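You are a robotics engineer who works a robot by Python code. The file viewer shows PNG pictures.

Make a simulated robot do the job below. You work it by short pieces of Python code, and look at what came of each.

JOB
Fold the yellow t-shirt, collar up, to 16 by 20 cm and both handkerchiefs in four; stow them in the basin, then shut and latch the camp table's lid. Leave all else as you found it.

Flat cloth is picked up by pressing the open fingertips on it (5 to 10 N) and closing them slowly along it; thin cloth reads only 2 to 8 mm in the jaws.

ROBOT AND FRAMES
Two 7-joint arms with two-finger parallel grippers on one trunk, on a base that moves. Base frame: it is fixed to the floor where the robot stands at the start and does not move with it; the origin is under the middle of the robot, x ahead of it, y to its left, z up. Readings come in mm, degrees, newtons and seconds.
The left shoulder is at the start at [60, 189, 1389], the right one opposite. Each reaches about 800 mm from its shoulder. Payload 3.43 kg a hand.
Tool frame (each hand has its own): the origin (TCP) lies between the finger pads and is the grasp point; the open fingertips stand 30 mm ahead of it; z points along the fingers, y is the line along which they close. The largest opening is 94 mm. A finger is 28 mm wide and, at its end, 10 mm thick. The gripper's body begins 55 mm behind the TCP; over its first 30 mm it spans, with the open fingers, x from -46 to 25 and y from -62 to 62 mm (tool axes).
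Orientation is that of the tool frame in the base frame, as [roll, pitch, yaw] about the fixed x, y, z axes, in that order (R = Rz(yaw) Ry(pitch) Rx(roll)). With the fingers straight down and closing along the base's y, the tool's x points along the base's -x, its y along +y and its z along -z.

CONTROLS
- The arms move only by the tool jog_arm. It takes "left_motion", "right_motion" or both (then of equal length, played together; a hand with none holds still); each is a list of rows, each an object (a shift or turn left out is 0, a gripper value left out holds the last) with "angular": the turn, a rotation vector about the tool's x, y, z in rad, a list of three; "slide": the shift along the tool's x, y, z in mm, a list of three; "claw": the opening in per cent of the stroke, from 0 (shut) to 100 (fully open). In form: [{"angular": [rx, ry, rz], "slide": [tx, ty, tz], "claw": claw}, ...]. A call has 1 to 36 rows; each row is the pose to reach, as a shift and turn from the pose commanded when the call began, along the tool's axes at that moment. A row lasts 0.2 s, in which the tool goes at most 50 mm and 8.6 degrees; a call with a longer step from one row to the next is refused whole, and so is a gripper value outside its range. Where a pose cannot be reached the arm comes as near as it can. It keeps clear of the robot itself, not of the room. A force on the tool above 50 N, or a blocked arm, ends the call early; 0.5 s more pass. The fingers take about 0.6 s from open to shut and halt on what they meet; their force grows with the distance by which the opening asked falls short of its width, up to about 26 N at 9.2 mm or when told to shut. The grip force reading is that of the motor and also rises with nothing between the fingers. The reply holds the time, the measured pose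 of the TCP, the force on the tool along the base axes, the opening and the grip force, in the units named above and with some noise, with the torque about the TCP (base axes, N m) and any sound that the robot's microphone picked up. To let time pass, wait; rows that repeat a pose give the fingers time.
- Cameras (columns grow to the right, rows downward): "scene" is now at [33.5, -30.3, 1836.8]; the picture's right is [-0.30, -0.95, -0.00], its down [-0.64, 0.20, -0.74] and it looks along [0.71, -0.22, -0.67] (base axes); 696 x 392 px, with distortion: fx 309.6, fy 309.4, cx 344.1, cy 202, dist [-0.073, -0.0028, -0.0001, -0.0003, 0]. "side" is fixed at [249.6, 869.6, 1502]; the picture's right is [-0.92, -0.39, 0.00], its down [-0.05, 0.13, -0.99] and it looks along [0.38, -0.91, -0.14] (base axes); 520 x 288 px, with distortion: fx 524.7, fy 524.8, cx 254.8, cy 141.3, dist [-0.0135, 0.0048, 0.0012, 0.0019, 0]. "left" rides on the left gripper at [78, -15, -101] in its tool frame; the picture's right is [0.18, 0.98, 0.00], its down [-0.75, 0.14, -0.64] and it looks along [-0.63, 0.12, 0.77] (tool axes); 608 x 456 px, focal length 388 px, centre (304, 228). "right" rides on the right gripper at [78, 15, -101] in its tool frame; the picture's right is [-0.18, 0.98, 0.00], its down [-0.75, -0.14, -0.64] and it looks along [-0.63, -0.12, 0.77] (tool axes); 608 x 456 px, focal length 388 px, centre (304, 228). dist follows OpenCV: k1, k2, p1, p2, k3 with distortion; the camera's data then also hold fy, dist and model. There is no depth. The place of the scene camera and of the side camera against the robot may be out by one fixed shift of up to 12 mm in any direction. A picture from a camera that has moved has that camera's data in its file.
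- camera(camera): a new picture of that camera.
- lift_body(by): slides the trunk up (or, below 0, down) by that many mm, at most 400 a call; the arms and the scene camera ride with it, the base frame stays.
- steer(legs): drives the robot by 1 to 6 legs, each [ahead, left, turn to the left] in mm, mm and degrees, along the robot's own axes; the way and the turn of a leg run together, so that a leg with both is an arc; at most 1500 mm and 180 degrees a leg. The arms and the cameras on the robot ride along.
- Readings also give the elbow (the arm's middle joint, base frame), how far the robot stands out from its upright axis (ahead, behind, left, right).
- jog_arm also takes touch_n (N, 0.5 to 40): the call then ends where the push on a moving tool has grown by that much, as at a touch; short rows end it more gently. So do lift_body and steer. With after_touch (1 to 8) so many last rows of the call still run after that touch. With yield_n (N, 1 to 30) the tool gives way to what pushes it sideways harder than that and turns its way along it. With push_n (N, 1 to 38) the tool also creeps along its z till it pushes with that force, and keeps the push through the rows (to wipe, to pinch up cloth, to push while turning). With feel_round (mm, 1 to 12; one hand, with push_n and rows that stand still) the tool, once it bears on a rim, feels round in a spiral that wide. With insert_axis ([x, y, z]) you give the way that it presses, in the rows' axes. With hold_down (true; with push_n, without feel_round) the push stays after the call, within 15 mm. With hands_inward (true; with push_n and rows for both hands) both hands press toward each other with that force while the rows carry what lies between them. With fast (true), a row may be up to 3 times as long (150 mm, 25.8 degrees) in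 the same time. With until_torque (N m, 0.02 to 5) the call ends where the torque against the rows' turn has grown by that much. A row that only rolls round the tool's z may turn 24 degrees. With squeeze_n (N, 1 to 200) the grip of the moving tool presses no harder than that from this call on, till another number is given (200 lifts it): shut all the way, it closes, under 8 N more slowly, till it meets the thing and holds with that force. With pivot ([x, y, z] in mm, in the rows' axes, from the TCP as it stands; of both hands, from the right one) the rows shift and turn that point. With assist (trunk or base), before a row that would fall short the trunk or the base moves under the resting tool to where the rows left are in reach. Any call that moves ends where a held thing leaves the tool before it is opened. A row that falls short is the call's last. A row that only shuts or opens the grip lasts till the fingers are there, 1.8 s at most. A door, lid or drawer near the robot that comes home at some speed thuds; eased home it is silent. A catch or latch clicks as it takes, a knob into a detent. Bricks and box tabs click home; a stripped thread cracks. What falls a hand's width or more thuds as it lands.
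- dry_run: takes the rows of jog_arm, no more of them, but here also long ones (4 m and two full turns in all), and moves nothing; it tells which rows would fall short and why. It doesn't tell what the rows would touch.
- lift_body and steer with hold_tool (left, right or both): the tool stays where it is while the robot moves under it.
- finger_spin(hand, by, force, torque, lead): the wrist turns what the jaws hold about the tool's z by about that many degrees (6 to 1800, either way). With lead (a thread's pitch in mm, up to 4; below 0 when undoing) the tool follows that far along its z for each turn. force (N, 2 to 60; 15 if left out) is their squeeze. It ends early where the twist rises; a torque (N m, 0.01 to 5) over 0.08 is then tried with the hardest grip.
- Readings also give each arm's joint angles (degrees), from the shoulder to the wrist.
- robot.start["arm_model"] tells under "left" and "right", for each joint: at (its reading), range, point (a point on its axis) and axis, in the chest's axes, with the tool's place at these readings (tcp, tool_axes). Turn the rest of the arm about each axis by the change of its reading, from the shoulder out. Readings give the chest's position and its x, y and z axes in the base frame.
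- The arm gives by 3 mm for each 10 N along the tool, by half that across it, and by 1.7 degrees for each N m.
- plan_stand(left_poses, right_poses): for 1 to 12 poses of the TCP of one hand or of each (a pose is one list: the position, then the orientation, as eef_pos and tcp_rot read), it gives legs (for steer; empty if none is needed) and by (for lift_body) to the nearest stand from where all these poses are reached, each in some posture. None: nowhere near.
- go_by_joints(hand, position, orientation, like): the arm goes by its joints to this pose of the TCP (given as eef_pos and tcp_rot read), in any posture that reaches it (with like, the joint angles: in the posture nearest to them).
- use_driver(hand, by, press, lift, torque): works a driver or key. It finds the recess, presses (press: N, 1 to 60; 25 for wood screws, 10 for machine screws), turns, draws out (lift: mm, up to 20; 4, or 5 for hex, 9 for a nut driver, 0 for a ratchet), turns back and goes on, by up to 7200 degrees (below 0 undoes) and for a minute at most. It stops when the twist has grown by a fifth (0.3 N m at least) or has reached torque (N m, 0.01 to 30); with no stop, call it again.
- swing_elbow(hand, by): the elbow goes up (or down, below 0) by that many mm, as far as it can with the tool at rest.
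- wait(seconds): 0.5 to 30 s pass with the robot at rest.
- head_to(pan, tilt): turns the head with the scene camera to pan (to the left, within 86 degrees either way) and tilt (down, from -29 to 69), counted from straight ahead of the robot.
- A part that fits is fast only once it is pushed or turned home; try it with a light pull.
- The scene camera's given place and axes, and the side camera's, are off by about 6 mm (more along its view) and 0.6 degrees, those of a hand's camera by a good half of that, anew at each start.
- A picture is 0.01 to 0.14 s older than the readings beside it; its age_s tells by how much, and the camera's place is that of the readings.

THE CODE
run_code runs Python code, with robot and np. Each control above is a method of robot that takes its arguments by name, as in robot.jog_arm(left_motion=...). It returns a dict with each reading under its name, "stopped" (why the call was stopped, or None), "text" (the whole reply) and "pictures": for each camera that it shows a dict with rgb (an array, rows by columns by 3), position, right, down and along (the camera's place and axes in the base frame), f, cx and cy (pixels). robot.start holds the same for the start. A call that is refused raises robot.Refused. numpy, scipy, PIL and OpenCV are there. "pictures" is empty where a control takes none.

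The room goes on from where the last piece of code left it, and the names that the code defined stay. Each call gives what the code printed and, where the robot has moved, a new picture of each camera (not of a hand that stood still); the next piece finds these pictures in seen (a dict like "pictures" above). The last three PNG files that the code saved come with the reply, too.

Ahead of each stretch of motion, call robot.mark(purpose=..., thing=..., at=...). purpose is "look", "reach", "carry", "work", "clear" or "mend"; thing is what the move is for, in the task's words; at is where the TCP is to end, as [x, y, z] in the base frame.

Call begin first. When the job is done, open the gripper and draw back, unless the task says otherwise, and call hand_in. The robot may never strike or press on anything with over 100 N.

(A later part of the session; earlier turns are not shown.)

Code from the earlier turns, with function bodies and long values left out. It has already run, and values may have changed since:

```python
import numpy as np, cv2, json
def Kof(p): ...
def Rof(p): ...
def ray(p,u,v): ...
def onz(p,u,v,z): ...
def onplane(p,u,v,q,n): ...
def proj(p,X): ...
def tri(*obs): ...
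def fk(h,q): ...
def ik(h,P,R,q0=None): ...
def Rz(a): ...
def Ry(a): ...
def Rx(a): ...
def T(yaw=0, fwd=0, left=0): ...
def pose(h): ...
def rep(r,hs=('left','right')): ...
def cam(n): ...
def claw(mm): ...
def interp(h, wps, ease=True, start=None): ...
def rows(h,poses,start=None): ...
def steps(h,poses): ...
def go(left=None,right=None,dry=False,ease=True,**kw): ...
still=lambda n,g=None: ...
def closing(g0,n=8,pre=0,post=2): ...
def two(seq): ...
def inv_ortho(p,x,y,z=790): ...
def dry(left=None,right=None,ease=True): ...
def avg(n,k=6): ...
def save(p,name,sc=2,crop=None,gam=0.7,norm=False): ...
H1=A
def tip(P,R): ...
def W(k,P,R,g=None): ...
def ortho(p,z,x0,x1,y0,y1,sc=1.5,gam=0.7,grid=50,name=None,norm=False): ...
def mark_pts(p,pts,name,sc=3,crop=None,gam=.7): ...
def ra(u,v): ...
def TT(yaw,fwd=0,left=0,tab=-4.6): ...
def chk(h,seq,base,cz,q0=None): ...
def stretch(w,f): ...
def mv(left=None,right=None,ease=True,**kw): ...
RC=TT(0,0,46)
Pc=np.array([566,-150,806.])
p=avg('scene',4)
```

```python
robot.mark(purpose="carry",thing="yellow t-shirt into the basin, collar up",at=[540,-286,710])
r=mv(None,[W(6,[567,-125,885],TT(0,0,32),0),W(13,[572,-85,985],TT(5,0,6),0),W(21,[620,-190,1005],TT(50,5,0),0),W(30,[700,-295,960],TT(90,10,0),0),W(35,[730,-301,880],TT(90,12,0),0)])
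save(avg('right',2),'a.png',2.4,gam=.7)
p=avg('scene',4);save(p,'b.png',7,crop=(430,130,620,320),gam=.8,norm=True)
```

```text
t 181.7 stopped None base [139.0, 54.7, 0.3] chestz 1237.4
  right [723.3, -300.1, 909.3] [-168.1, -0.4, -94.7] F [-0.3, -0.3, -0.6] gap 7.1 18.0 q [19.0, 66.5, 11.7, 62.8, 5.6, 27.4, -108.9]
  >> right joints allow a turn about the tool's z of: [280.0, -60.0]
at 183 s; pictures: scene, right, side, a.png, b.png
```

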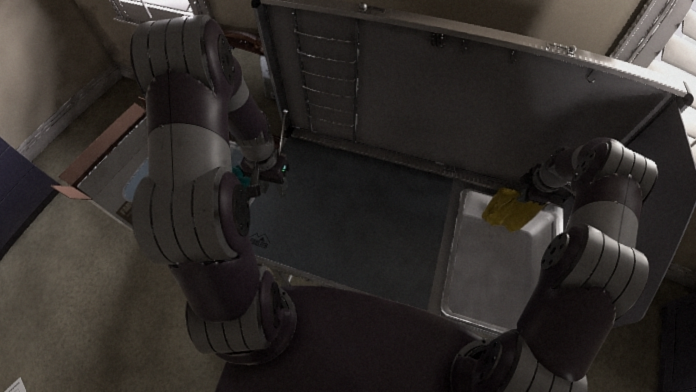

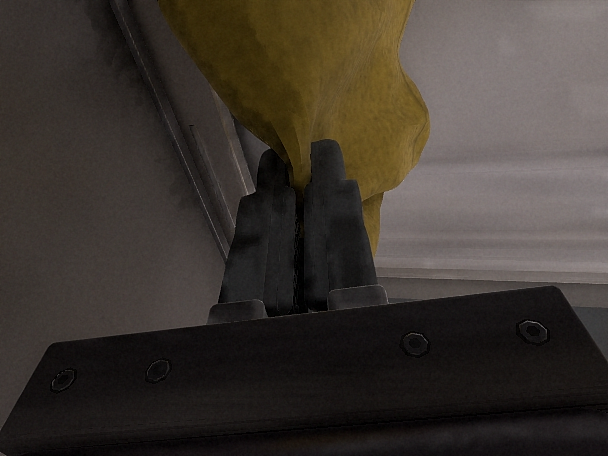

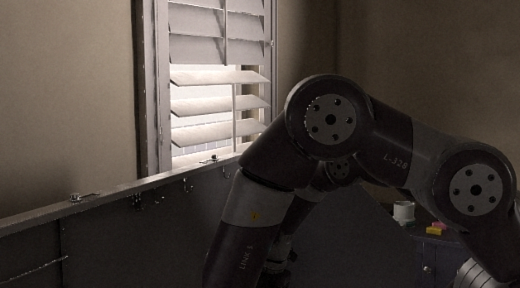

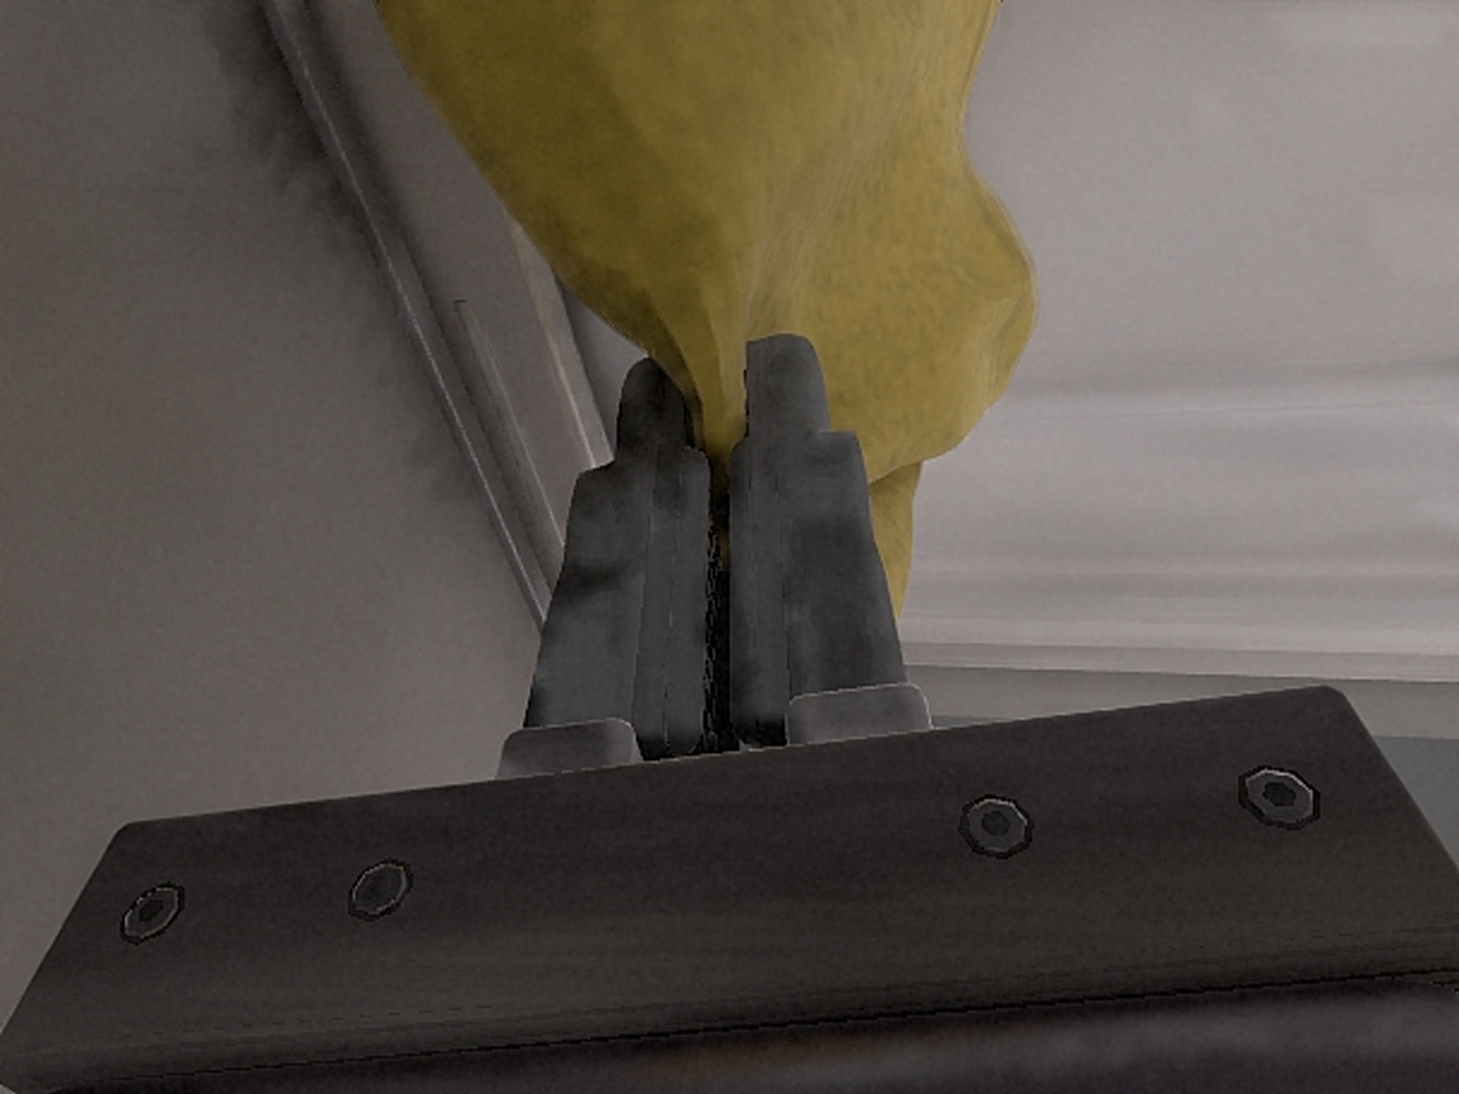

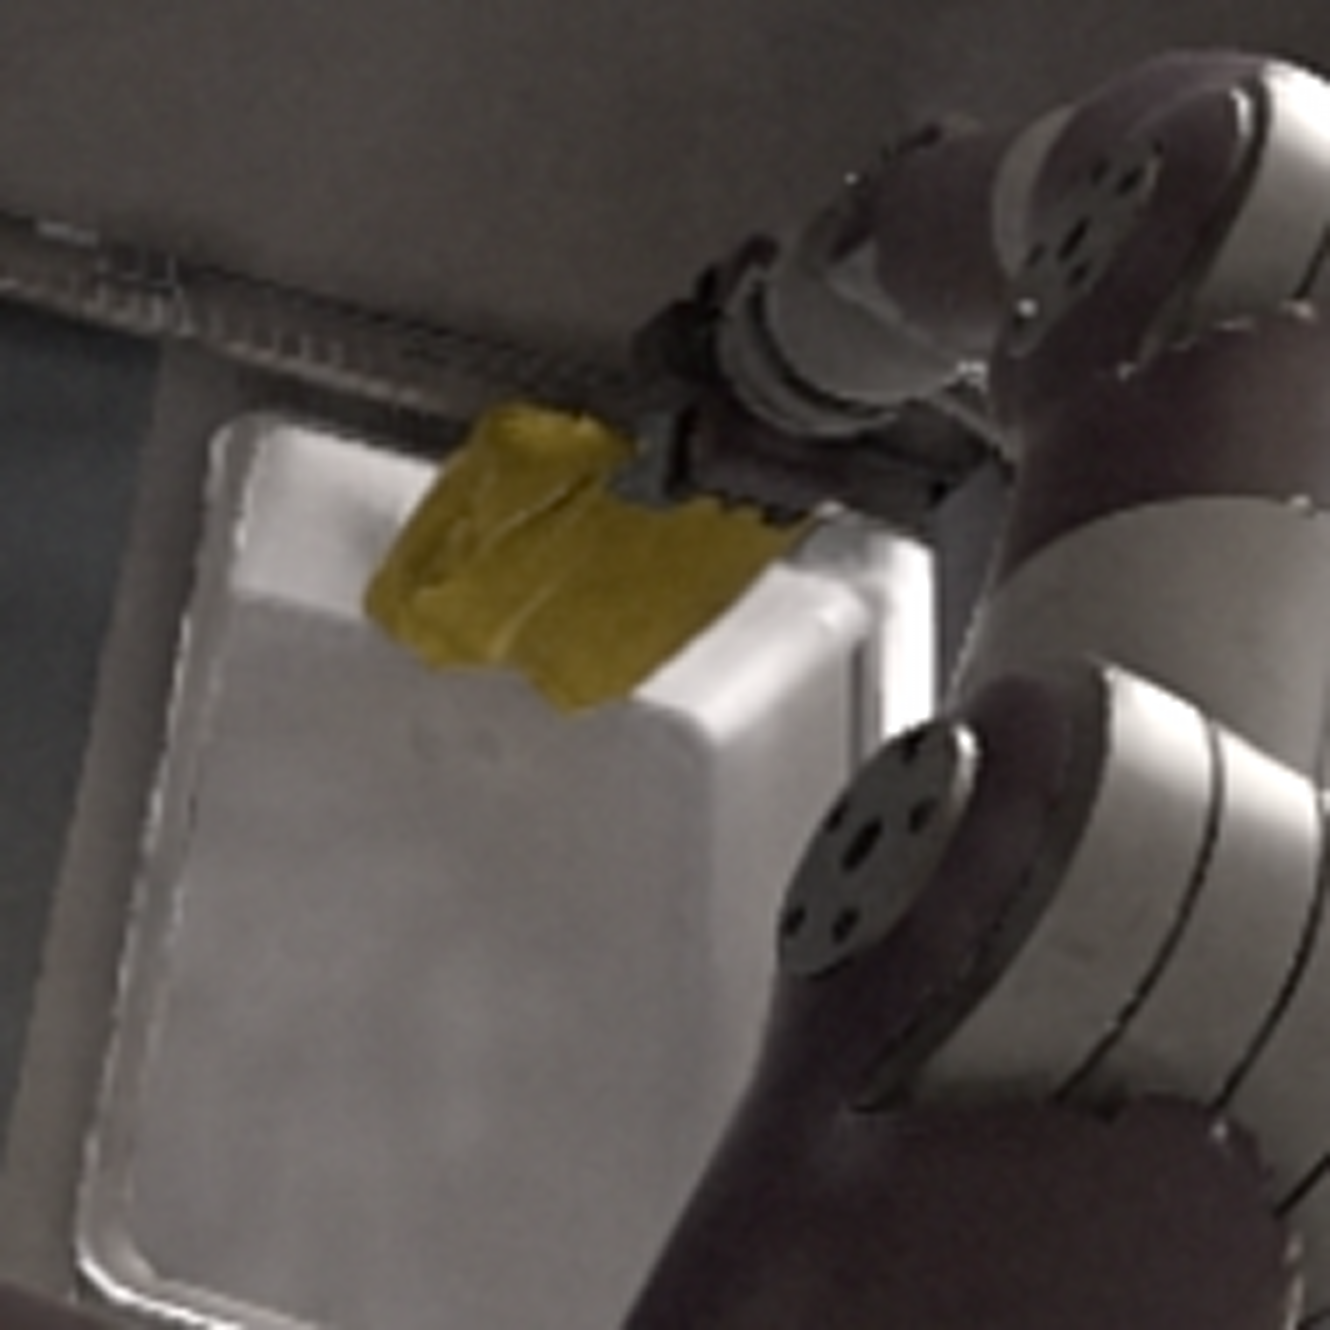

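```python
r=mv(None,[W(5,[708,-299,838],TT(90,18),0),W(12,[655,-295,772],TT(90,27),0),W(19,[595,-290,722],TT(90,34),0),W(24,[556,-287,700],TT(90,36),0)])
save(avg('right',2),'a.png',2.4,gam=.7)
p=avg('scene',4);save(p,'b.png',7,crop=(420,160,590,345),gam=.8,norm=True)
ortho(p,700,380,800,-480,-100,2.6,name='c.png',gam=.9,grid=20,norm=True)
```

```text
right hand would fall short: row 15, 16, 17, 18, 19, 20, 21, 22, 23, 24 (row 15: joint 4, 7 at its end (1 is at the shoulder); short by 15.0 mm and 2.0 degrees; another posture of the arm reaches the last pose; with assist the robot looks for a place from which the rows are in reach)
Traceback (most recent call last):
  File "code49", line 2, in <module>
    r=mv(None,[W(5,[708,-299,838],TT(90,18),0),W(12,[655,-295,772],TT(90,27),0),W(19,[595,-290,722],TT(90,34),0),W(24,[556,-287,700],TT(90,36),0)])
  File "code46", line 18, in mv
    if not dry(l,r_,ease): raise RuntimeError('dry run failed')
                           ^^^^^^^^^^^^^^^^^^^^^^^^^^^^^^^^^^^^
RuntimeError: dry run failed
at 183 s; pictures: scene, side
```

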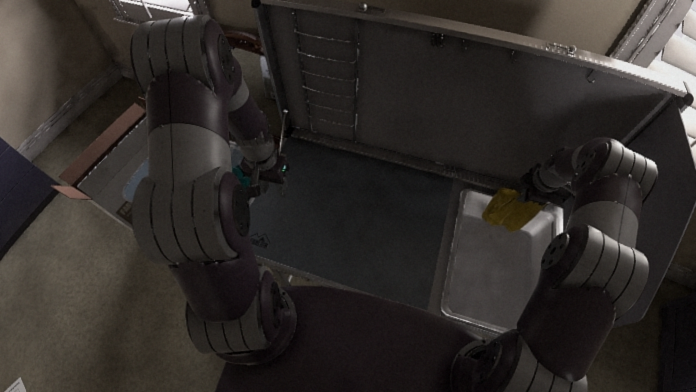

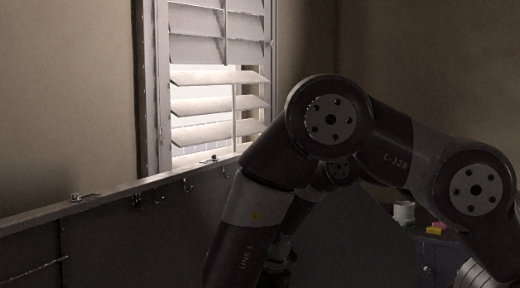

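```python
def lay(l1,l2,l3,l4):
    return [W(5,[708,-299,838],TT(90,18,l1),0),W(12,[655,-295,772],TT(90,27,l2),0),W(19,[595,-290,722],TT(90,34,l3),0),W(24,[556,-287,700],TT(90,36,l4),0)]
for c in [(-3,-6,-6,-4),(-5,-8,-6,0),(-5,-9,-9,-5),(-6,-12,-10,-5)]:
    print(c,dry(None,lay(*c)))
```

```text
right hand would fall short: row 14, 15, 16, 17, 18, 19, 20, 21, 22, 23, 24 (row 14: joint 3, 4 at its end (1 is at the shoulder); short by 8.0 mm and 1.0 degrees; another posture of the arm reaches the last pose; with assist the robot looks for a place from which the rows are in reach)
(-3, -6, -6, -4) False
(-5, -8, -6, 0) True
(-5, -9, -9, -5) True
right hand would fall short: row 14, 16, 17, 18, 19, 20, 21, 22, 23, 24 (row 14: joint 3, 4 at its end (1 is at the shoulder); short by 9.0 mm and 1.0 degrees; another posture of the arm reaches the last pose; with assist the robot looks for a place from which the rows are in reach)
(-6, -12, -10, -5) False
at 183 s; pictures: scene, side
```

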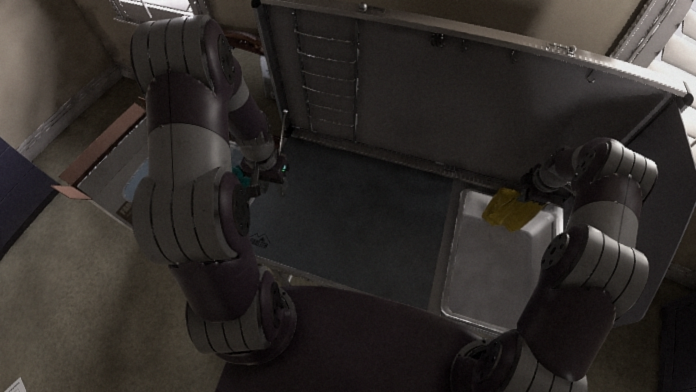

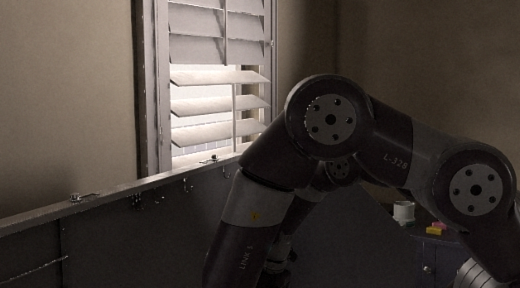

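```python
r=go(None,lay(-5,-8,-6,0))
save(avg('right',2),'a.png',2.4,gam=.7)
p=avg('scene',4);save(p,'b.png',7,crop=(420,160,590,345),gam=.8,norm=True)
ortho(p,700,380,800,-480,-100,2.6,name='c.png',gam=.9,grid=20,norm=True)
```

```text
t 188.1 stopped None base [139.0, 54.7, 0.3] chestz 1234.6
  right [539.4, -285.3, 724.3] [-143.7, 0.2, -94.4] F [0.7, -0.4, 0.1] gap 7.1 17.8 q [33.9, 62.6, 84.8, 26.4, -34.6, -31.2, -83.8]
  >> right joints allow a turn about the tool's z of: [270.0, -90.0]
at 188 s; pictures: scene, right, side, a.png, b.png, c.png
```

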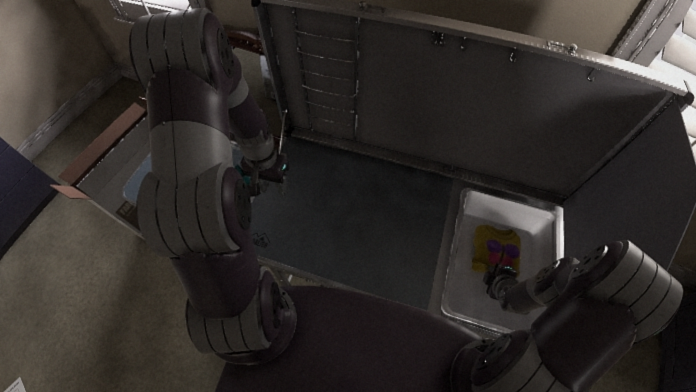

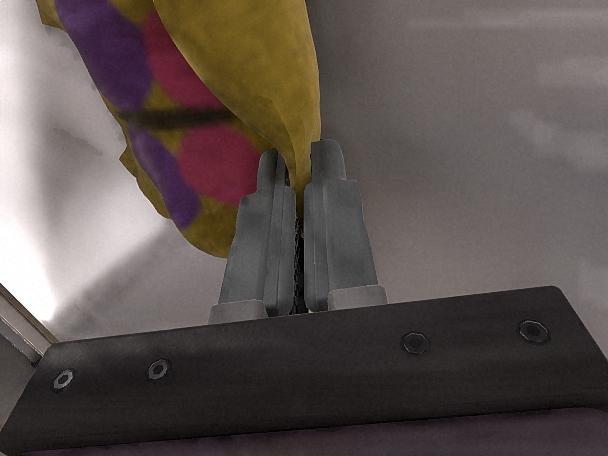

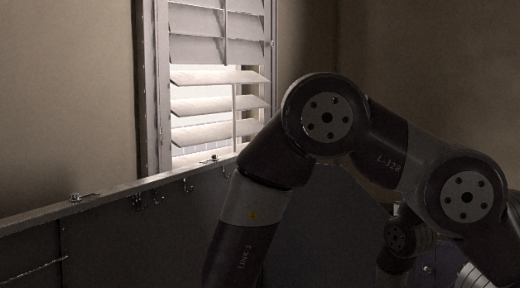

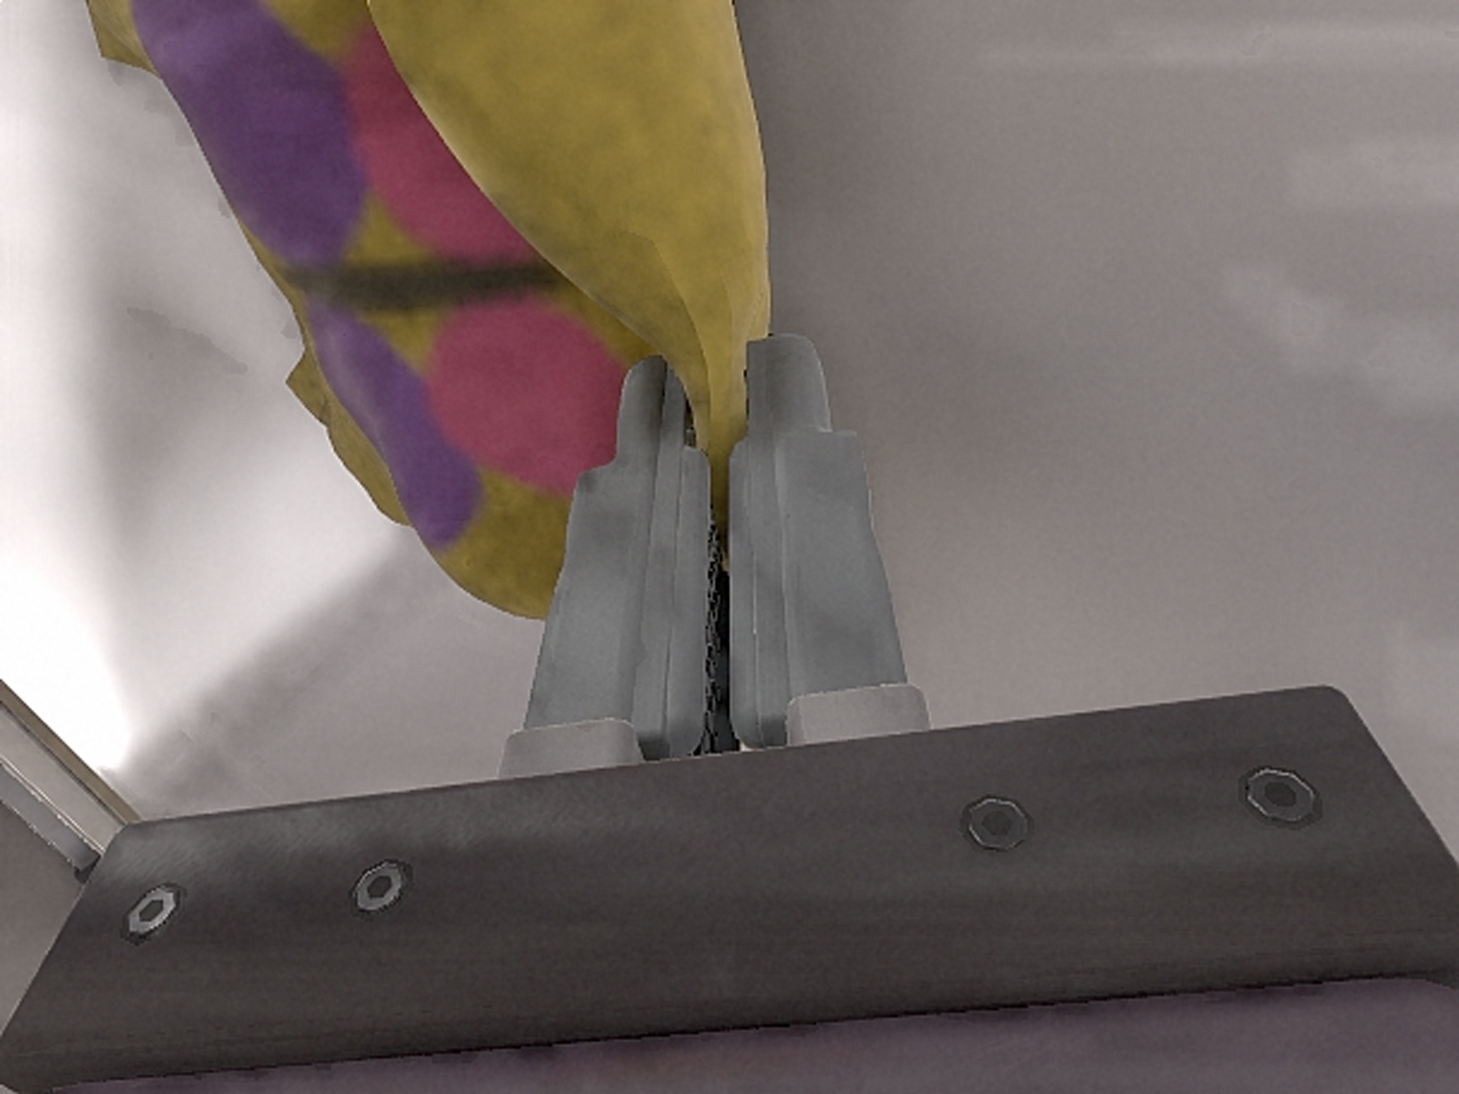

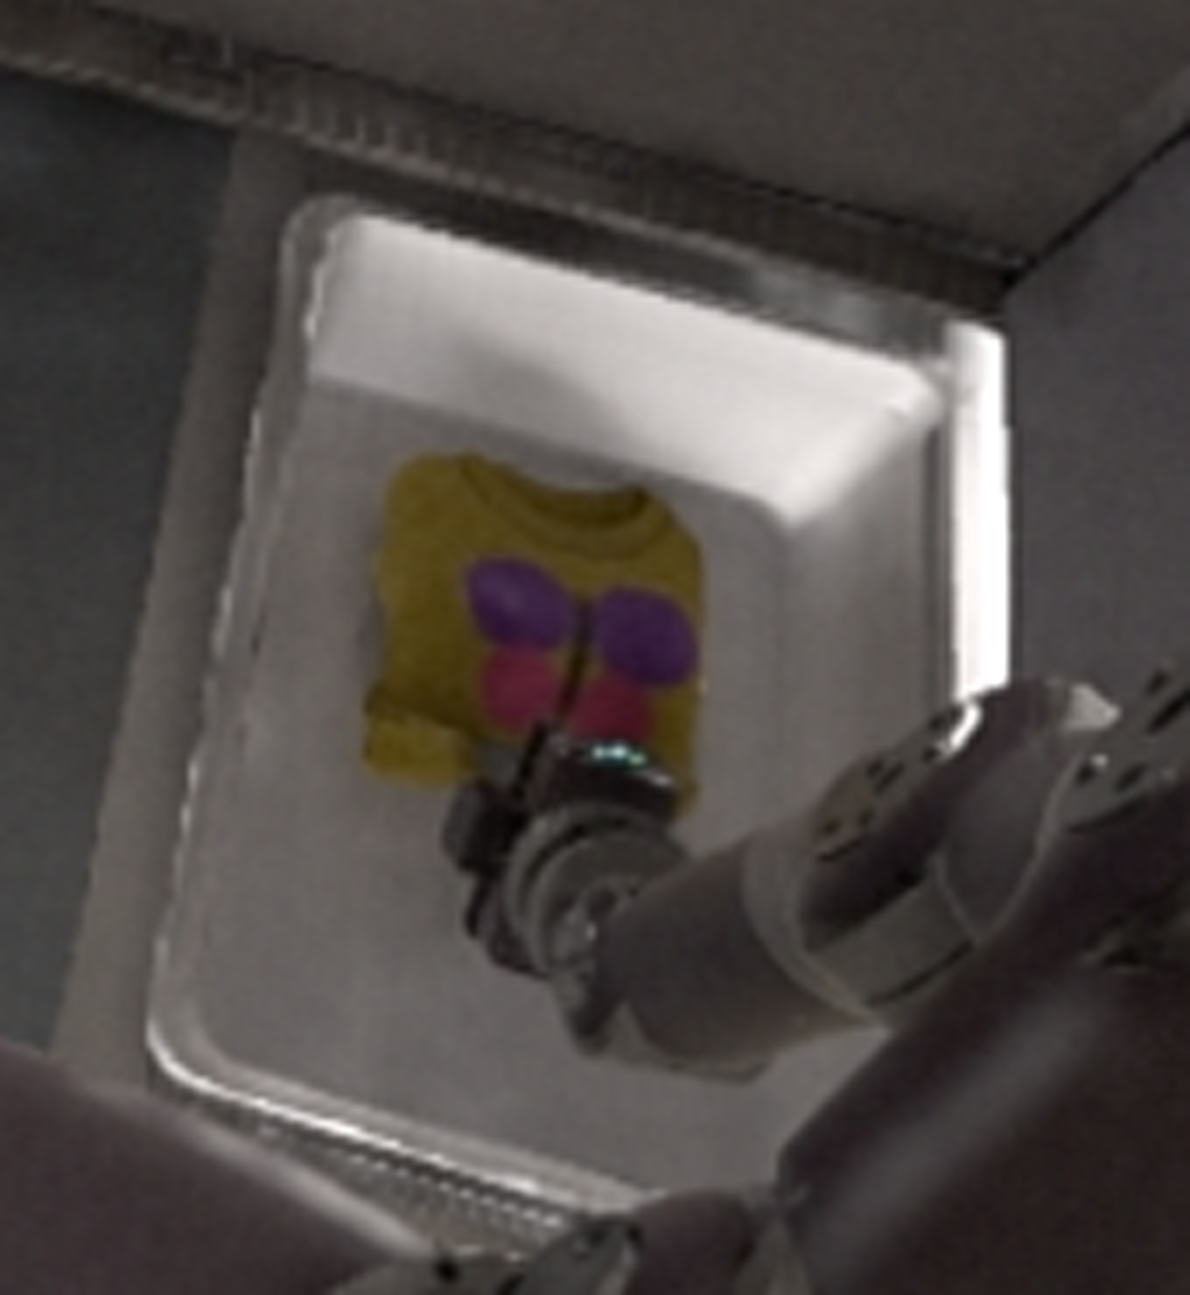

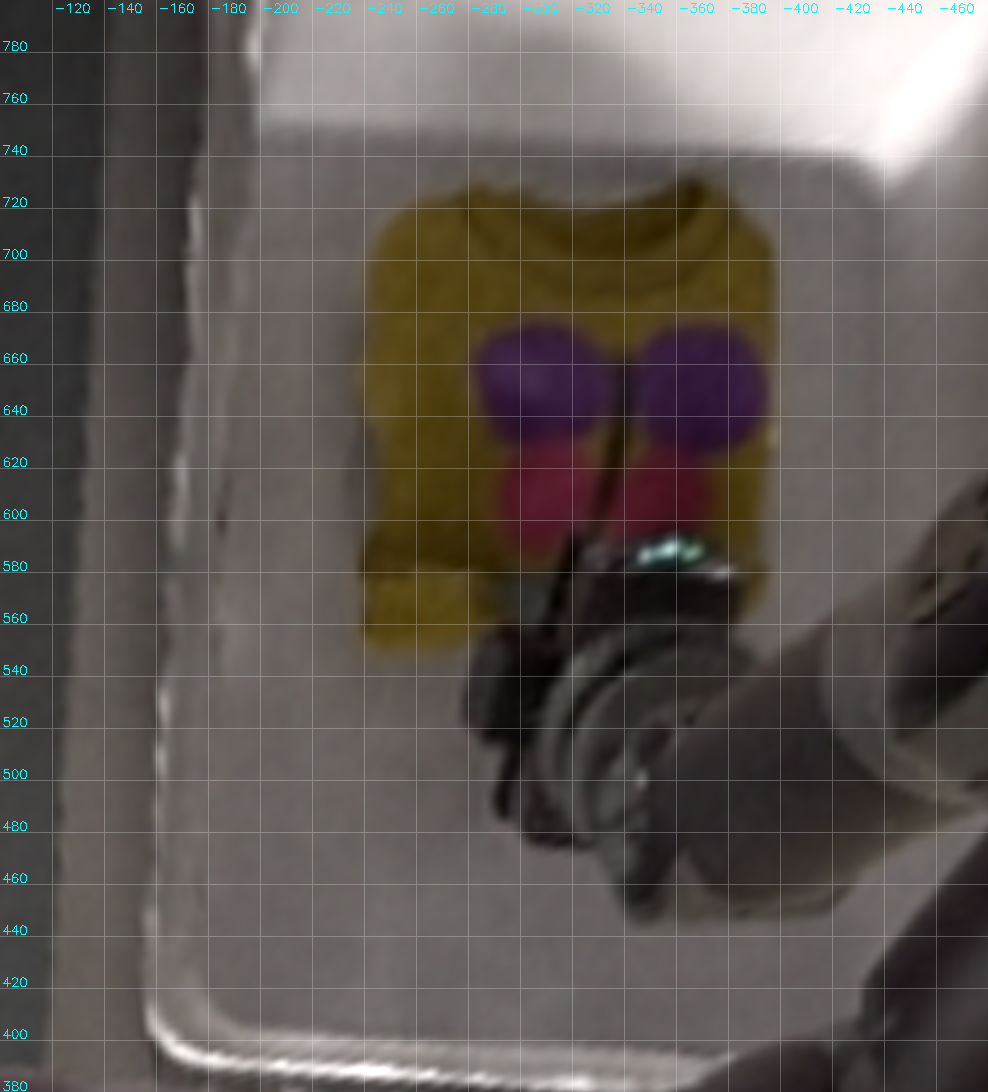

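```python
RB=TT(90,36)
r=mv(None,[W(5,[576,-288,688],RB,0)],touch_n=3)
robot.mark(purpose="clear",thing="yellow t-shirt",at=[540,-285,850])
P,R=pose('right');tp=P+30*R[:,2]
r=mv(None,[W(3,tp+[-3,0,2],RB,20),W(7,tp+[-34,3,22],TT(90,33),26),W(12,tp+[-50,5,90],TT(90,22,-6),30),W(19,[545,-270,860],TT(60,8,-6),30)])
save(avg('right',2),'a.png',2.4,gam=.7)
p=avg('scene',6);save(p,'b.png',7,crop=(420,160,590,345),gam=.8,norm=True)
ortho(p,695,380,800,-480,-100,2.6,name='c.png',gam=.9,grid=20,norm=True)
```

```text
t 190.1 stopped stopped in row 5 (right hand): the force on the tool changed by as much as was asked; the commanded pose now lies on the row's line, as far along as the tool got base [139.0, 54.7, 0.3] chestz 1234.6
  right [557.6, -286.6, 713.9] [-144.0, 0.1, -94.7] F [0.4, -0.1, 2.4] gap 7.4 17.8 q [31.8, 67.6, 79.8, 24.1, -33.9, -28.8, -81.8]
  >> right joints allow a turn about the tool's z of: [260.0, -100.0]
  >> stopped in row 5 (right hand): the force on the tool changed by as much as was asked; the commanded pose now lies on the row's line, as far along as the tool got
t 194.6 stopped None base [139.0, 54.7, 0.3] chestz 1234.9
  right [541.3, -266.5, 888.4] [-170.2, -1.3, -124.4] F [0.3, -0.5, -0.1] gap 28.8 0.3 q [19.8, 41.2, 35.9, 96.4, 52.6, -4.6, -128.2]
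  >> right joints allow a turn about the tool's z of: [360.0, -70.0]
at 195 s; pictures: scene, right, side, a.png, b.png, c.png
```

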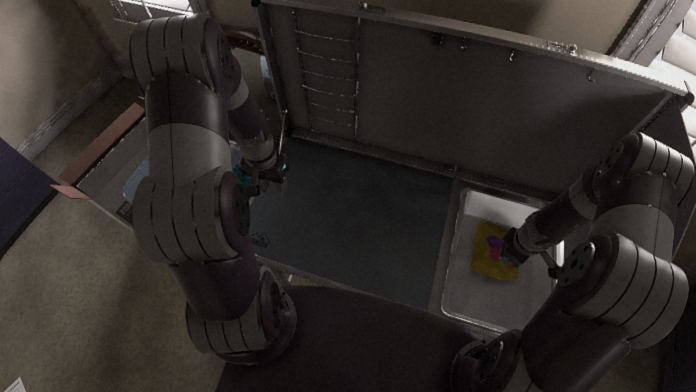

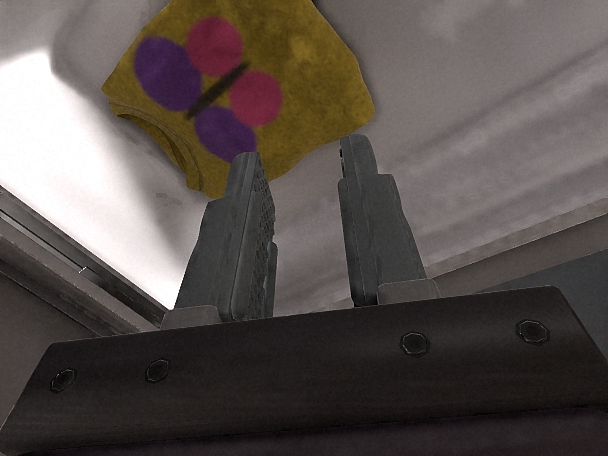

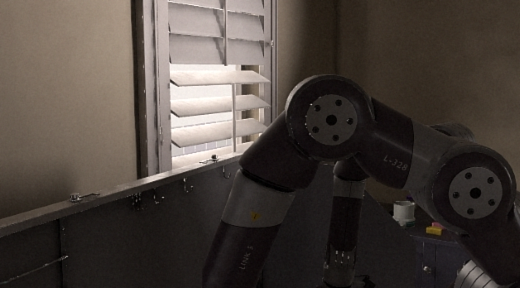

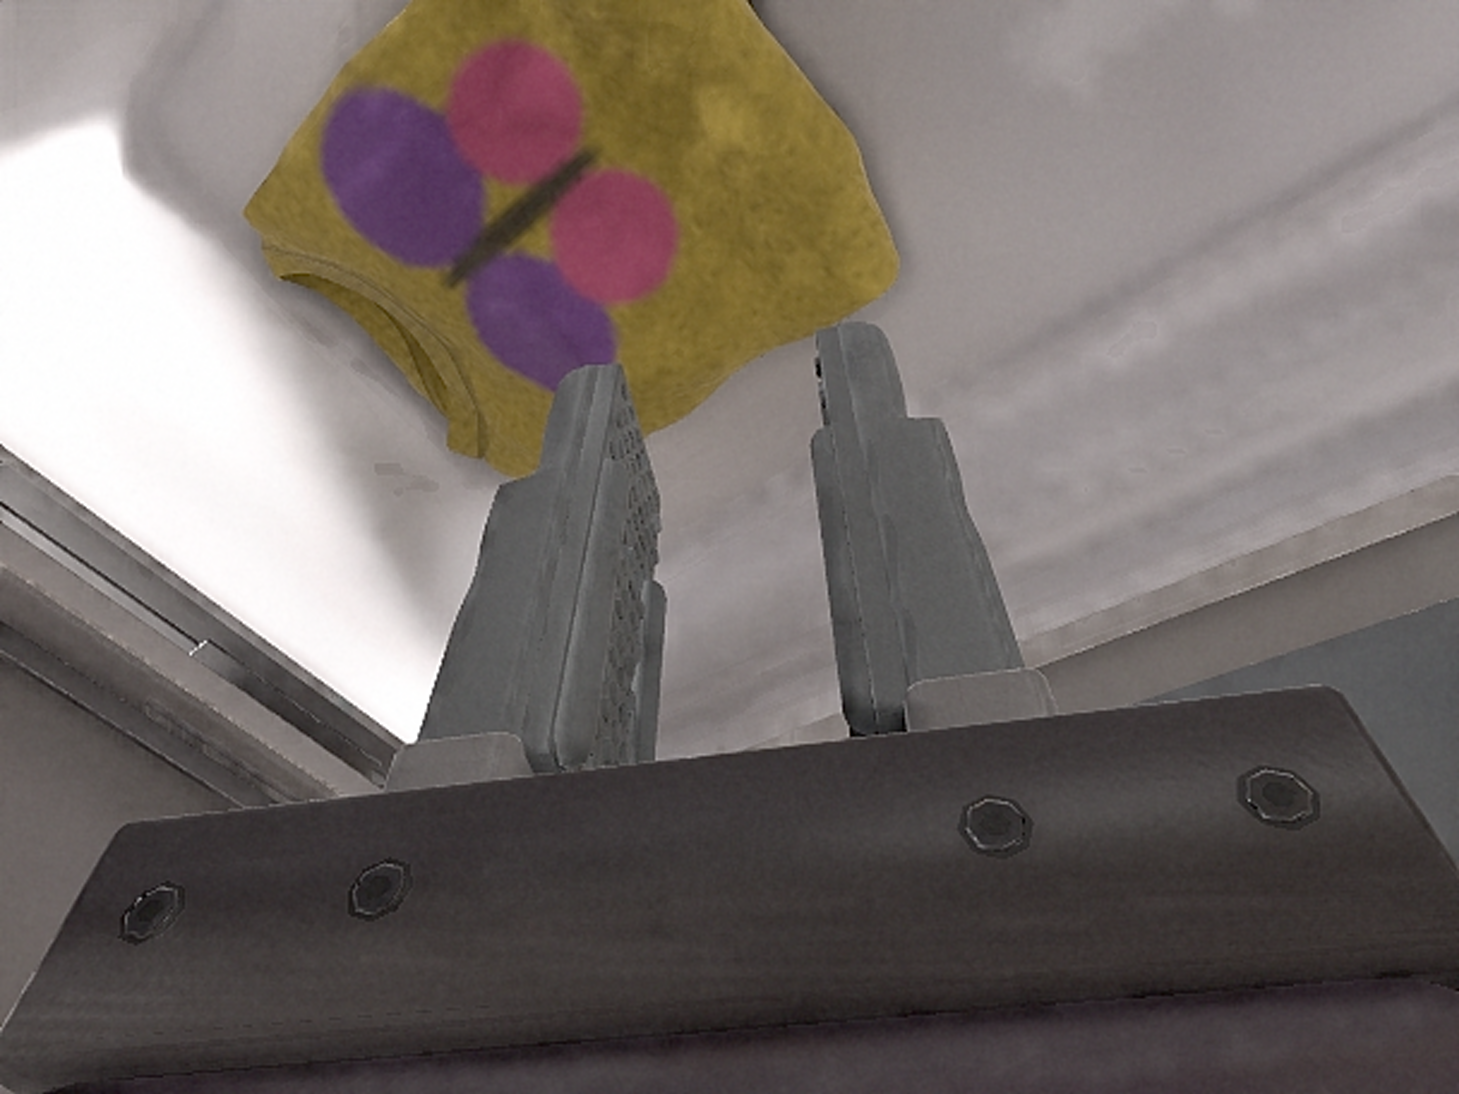

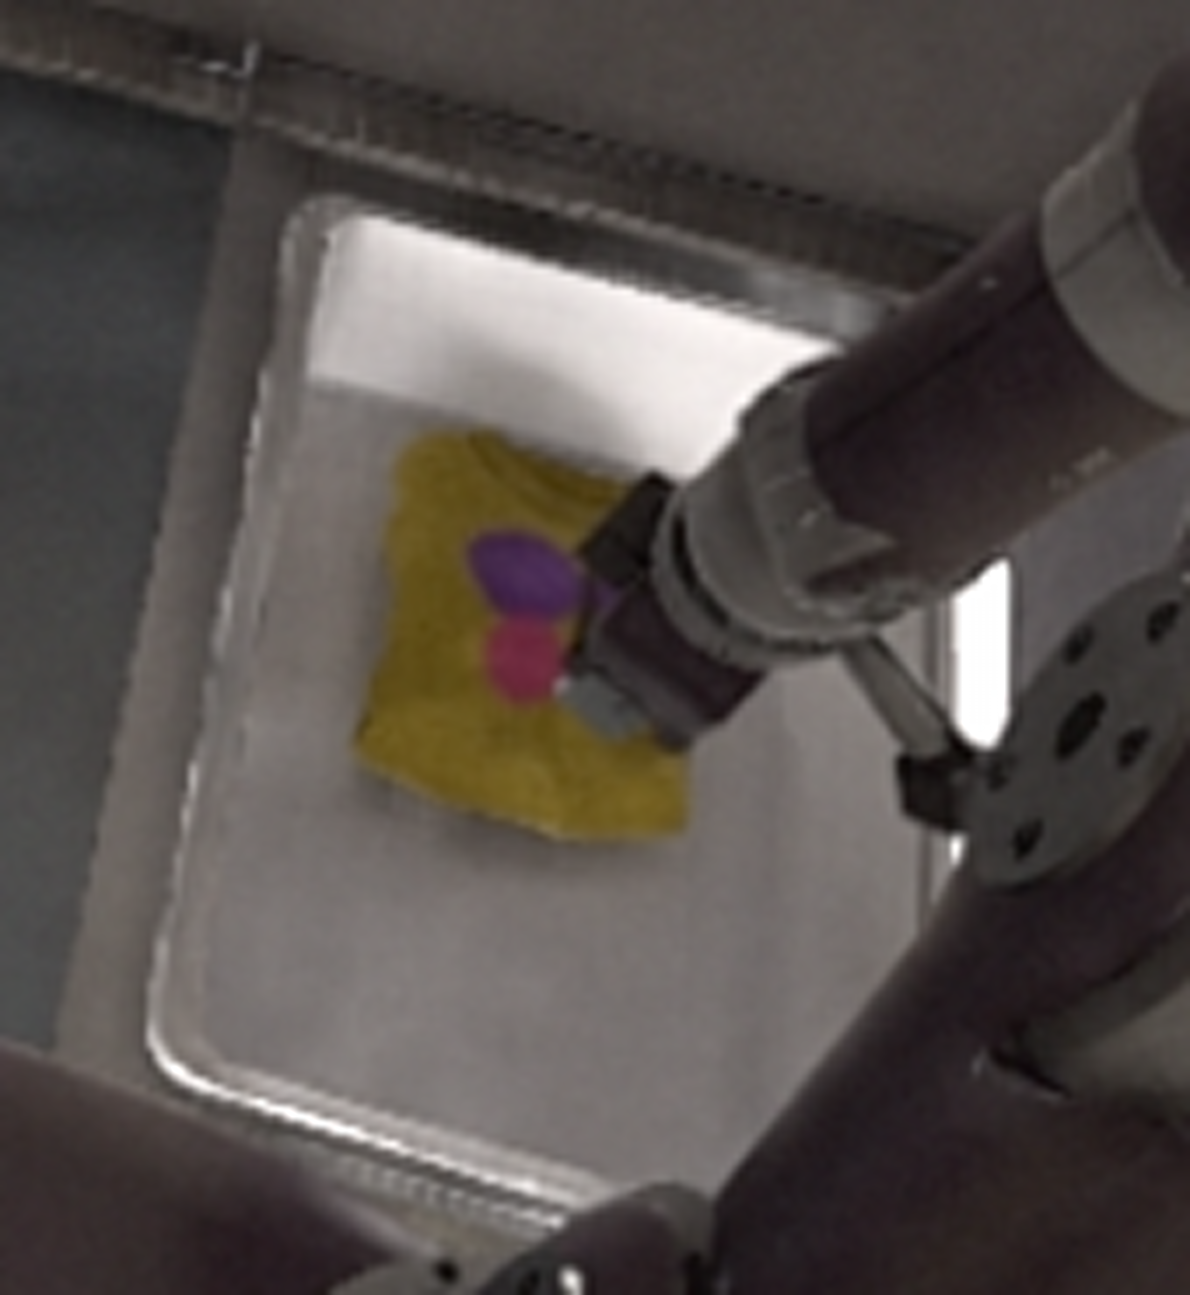

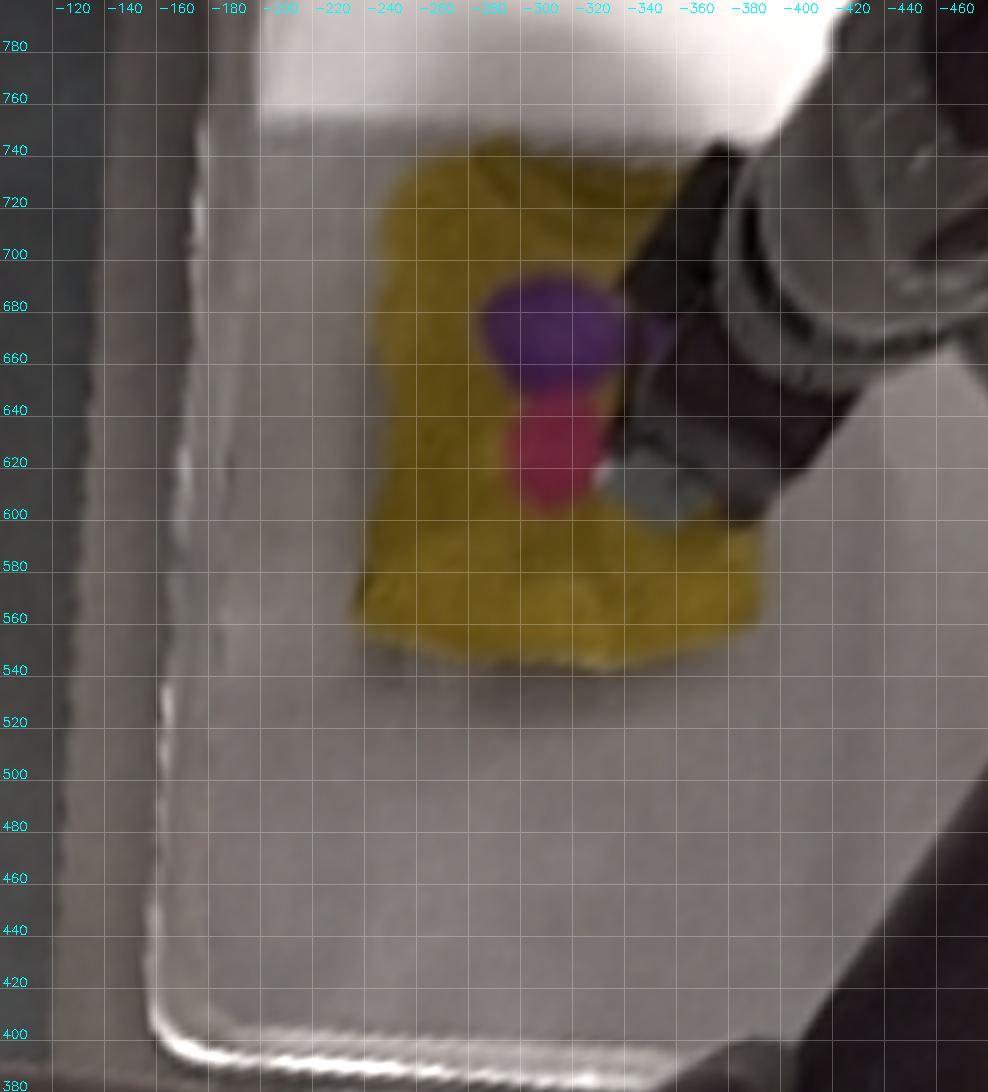

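```python
rr=avg('right',2);sc=p
def sp(u,v): return (420+u/7-.5+.07,160+v/7-.5+.07)
print('purple L',tri((rr,541/2.4,322/2.4),(sc,*sp(525,572))))
print('pink L',tri((rr,614/2.4,236/2.4),(sc,*sp(523,660))))
print('neck L',tri((rr,450/2.4,445/2.4),(sc,*sp(497,428))))
print('nose L corner',tri((rr,897/2.4,280/2.4),(sc,*sp(357,748))))
for z in (700,715,730): print(z,onz(rr,515/2.4,112/2.4,z),onz(rr,614/2.4,236/2.4,z),onz(rr,405/2.4,178/2.4,z),onz(rr,541/2.4,322/2.4,z))
```

```text
purple L (array([ 639.9, -290.3,  745.5]), [5.2, 5.2])
pink L (array([ 598.2, -291.8,  747.2]), [2.4, 2.4])
neck L (array([ 725.6, -281.9,  722. ]), [6.7, 6.7])
nose L corner (array([ 549.4, -226.7,  729.5]), [1.4, 1.4])
700 [ 613.6 -333.9  700. ] [ 619.8 -287.9  700. ] [ 658.4 -347.3  700. ] [ 664.2 -285.3  700. ]
715 [ 606.2 -332.7  715. ] [ 612.1 -289.1  715. ] [ 648.7 -345.4  715. ] [ 654.1 -286.6  715. ]
730 [ 598.8 -331.5  730. ] [ 604.4 -290.4  730. ] [ 638.9 -343.5  730. ] [ 644.1 -288.   730. ]
at 195 s; pictures: none, as the robot has not moved
```

```python
robot.mark(purpose="reach",thing="teal handkerchief",at=[620,640,790])
Lprev=avg('left',3)
rep(robot.steer(legs=[[0,275,-0.3]]))
K={n:avg(n,6) for n in('scene','left','right')}
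save(K['left'],'a.png',4,crop=(100,20,400,260),gam=.8,norm=True)
save(H1['left'],'b.png',5,crop=(120,0,340,200),gam=.8,norm=True)
save(Lprev,'c.png',6,crop=(410,70,608,250),gam=.8,norm=True)
```

```text
t 197.0 stopped None base [141.3, 335.7, -0.3] chestz 1234.9
  left [521.6, 643.5, 1008.4] [-180.0, 0.2, 179.7] F [0.1, 0.5, -0.2] gap 40.3 0.2 q [21.1, 24.5, 25.8, 108.5, 0.3, 20.8, -21.5]
  right [539.8, 7.0, 888.5] [-170.2, -1.4, -124.7] F [-0.2, 0.1, -0.2] gap 28.8 0.2 q [19.8, 41.3, 35.9, 96.4, 52.6, -4.7, -128.2]
at 197 s; pictures: scene, right, left, side, a.png, b.png, c.png
```

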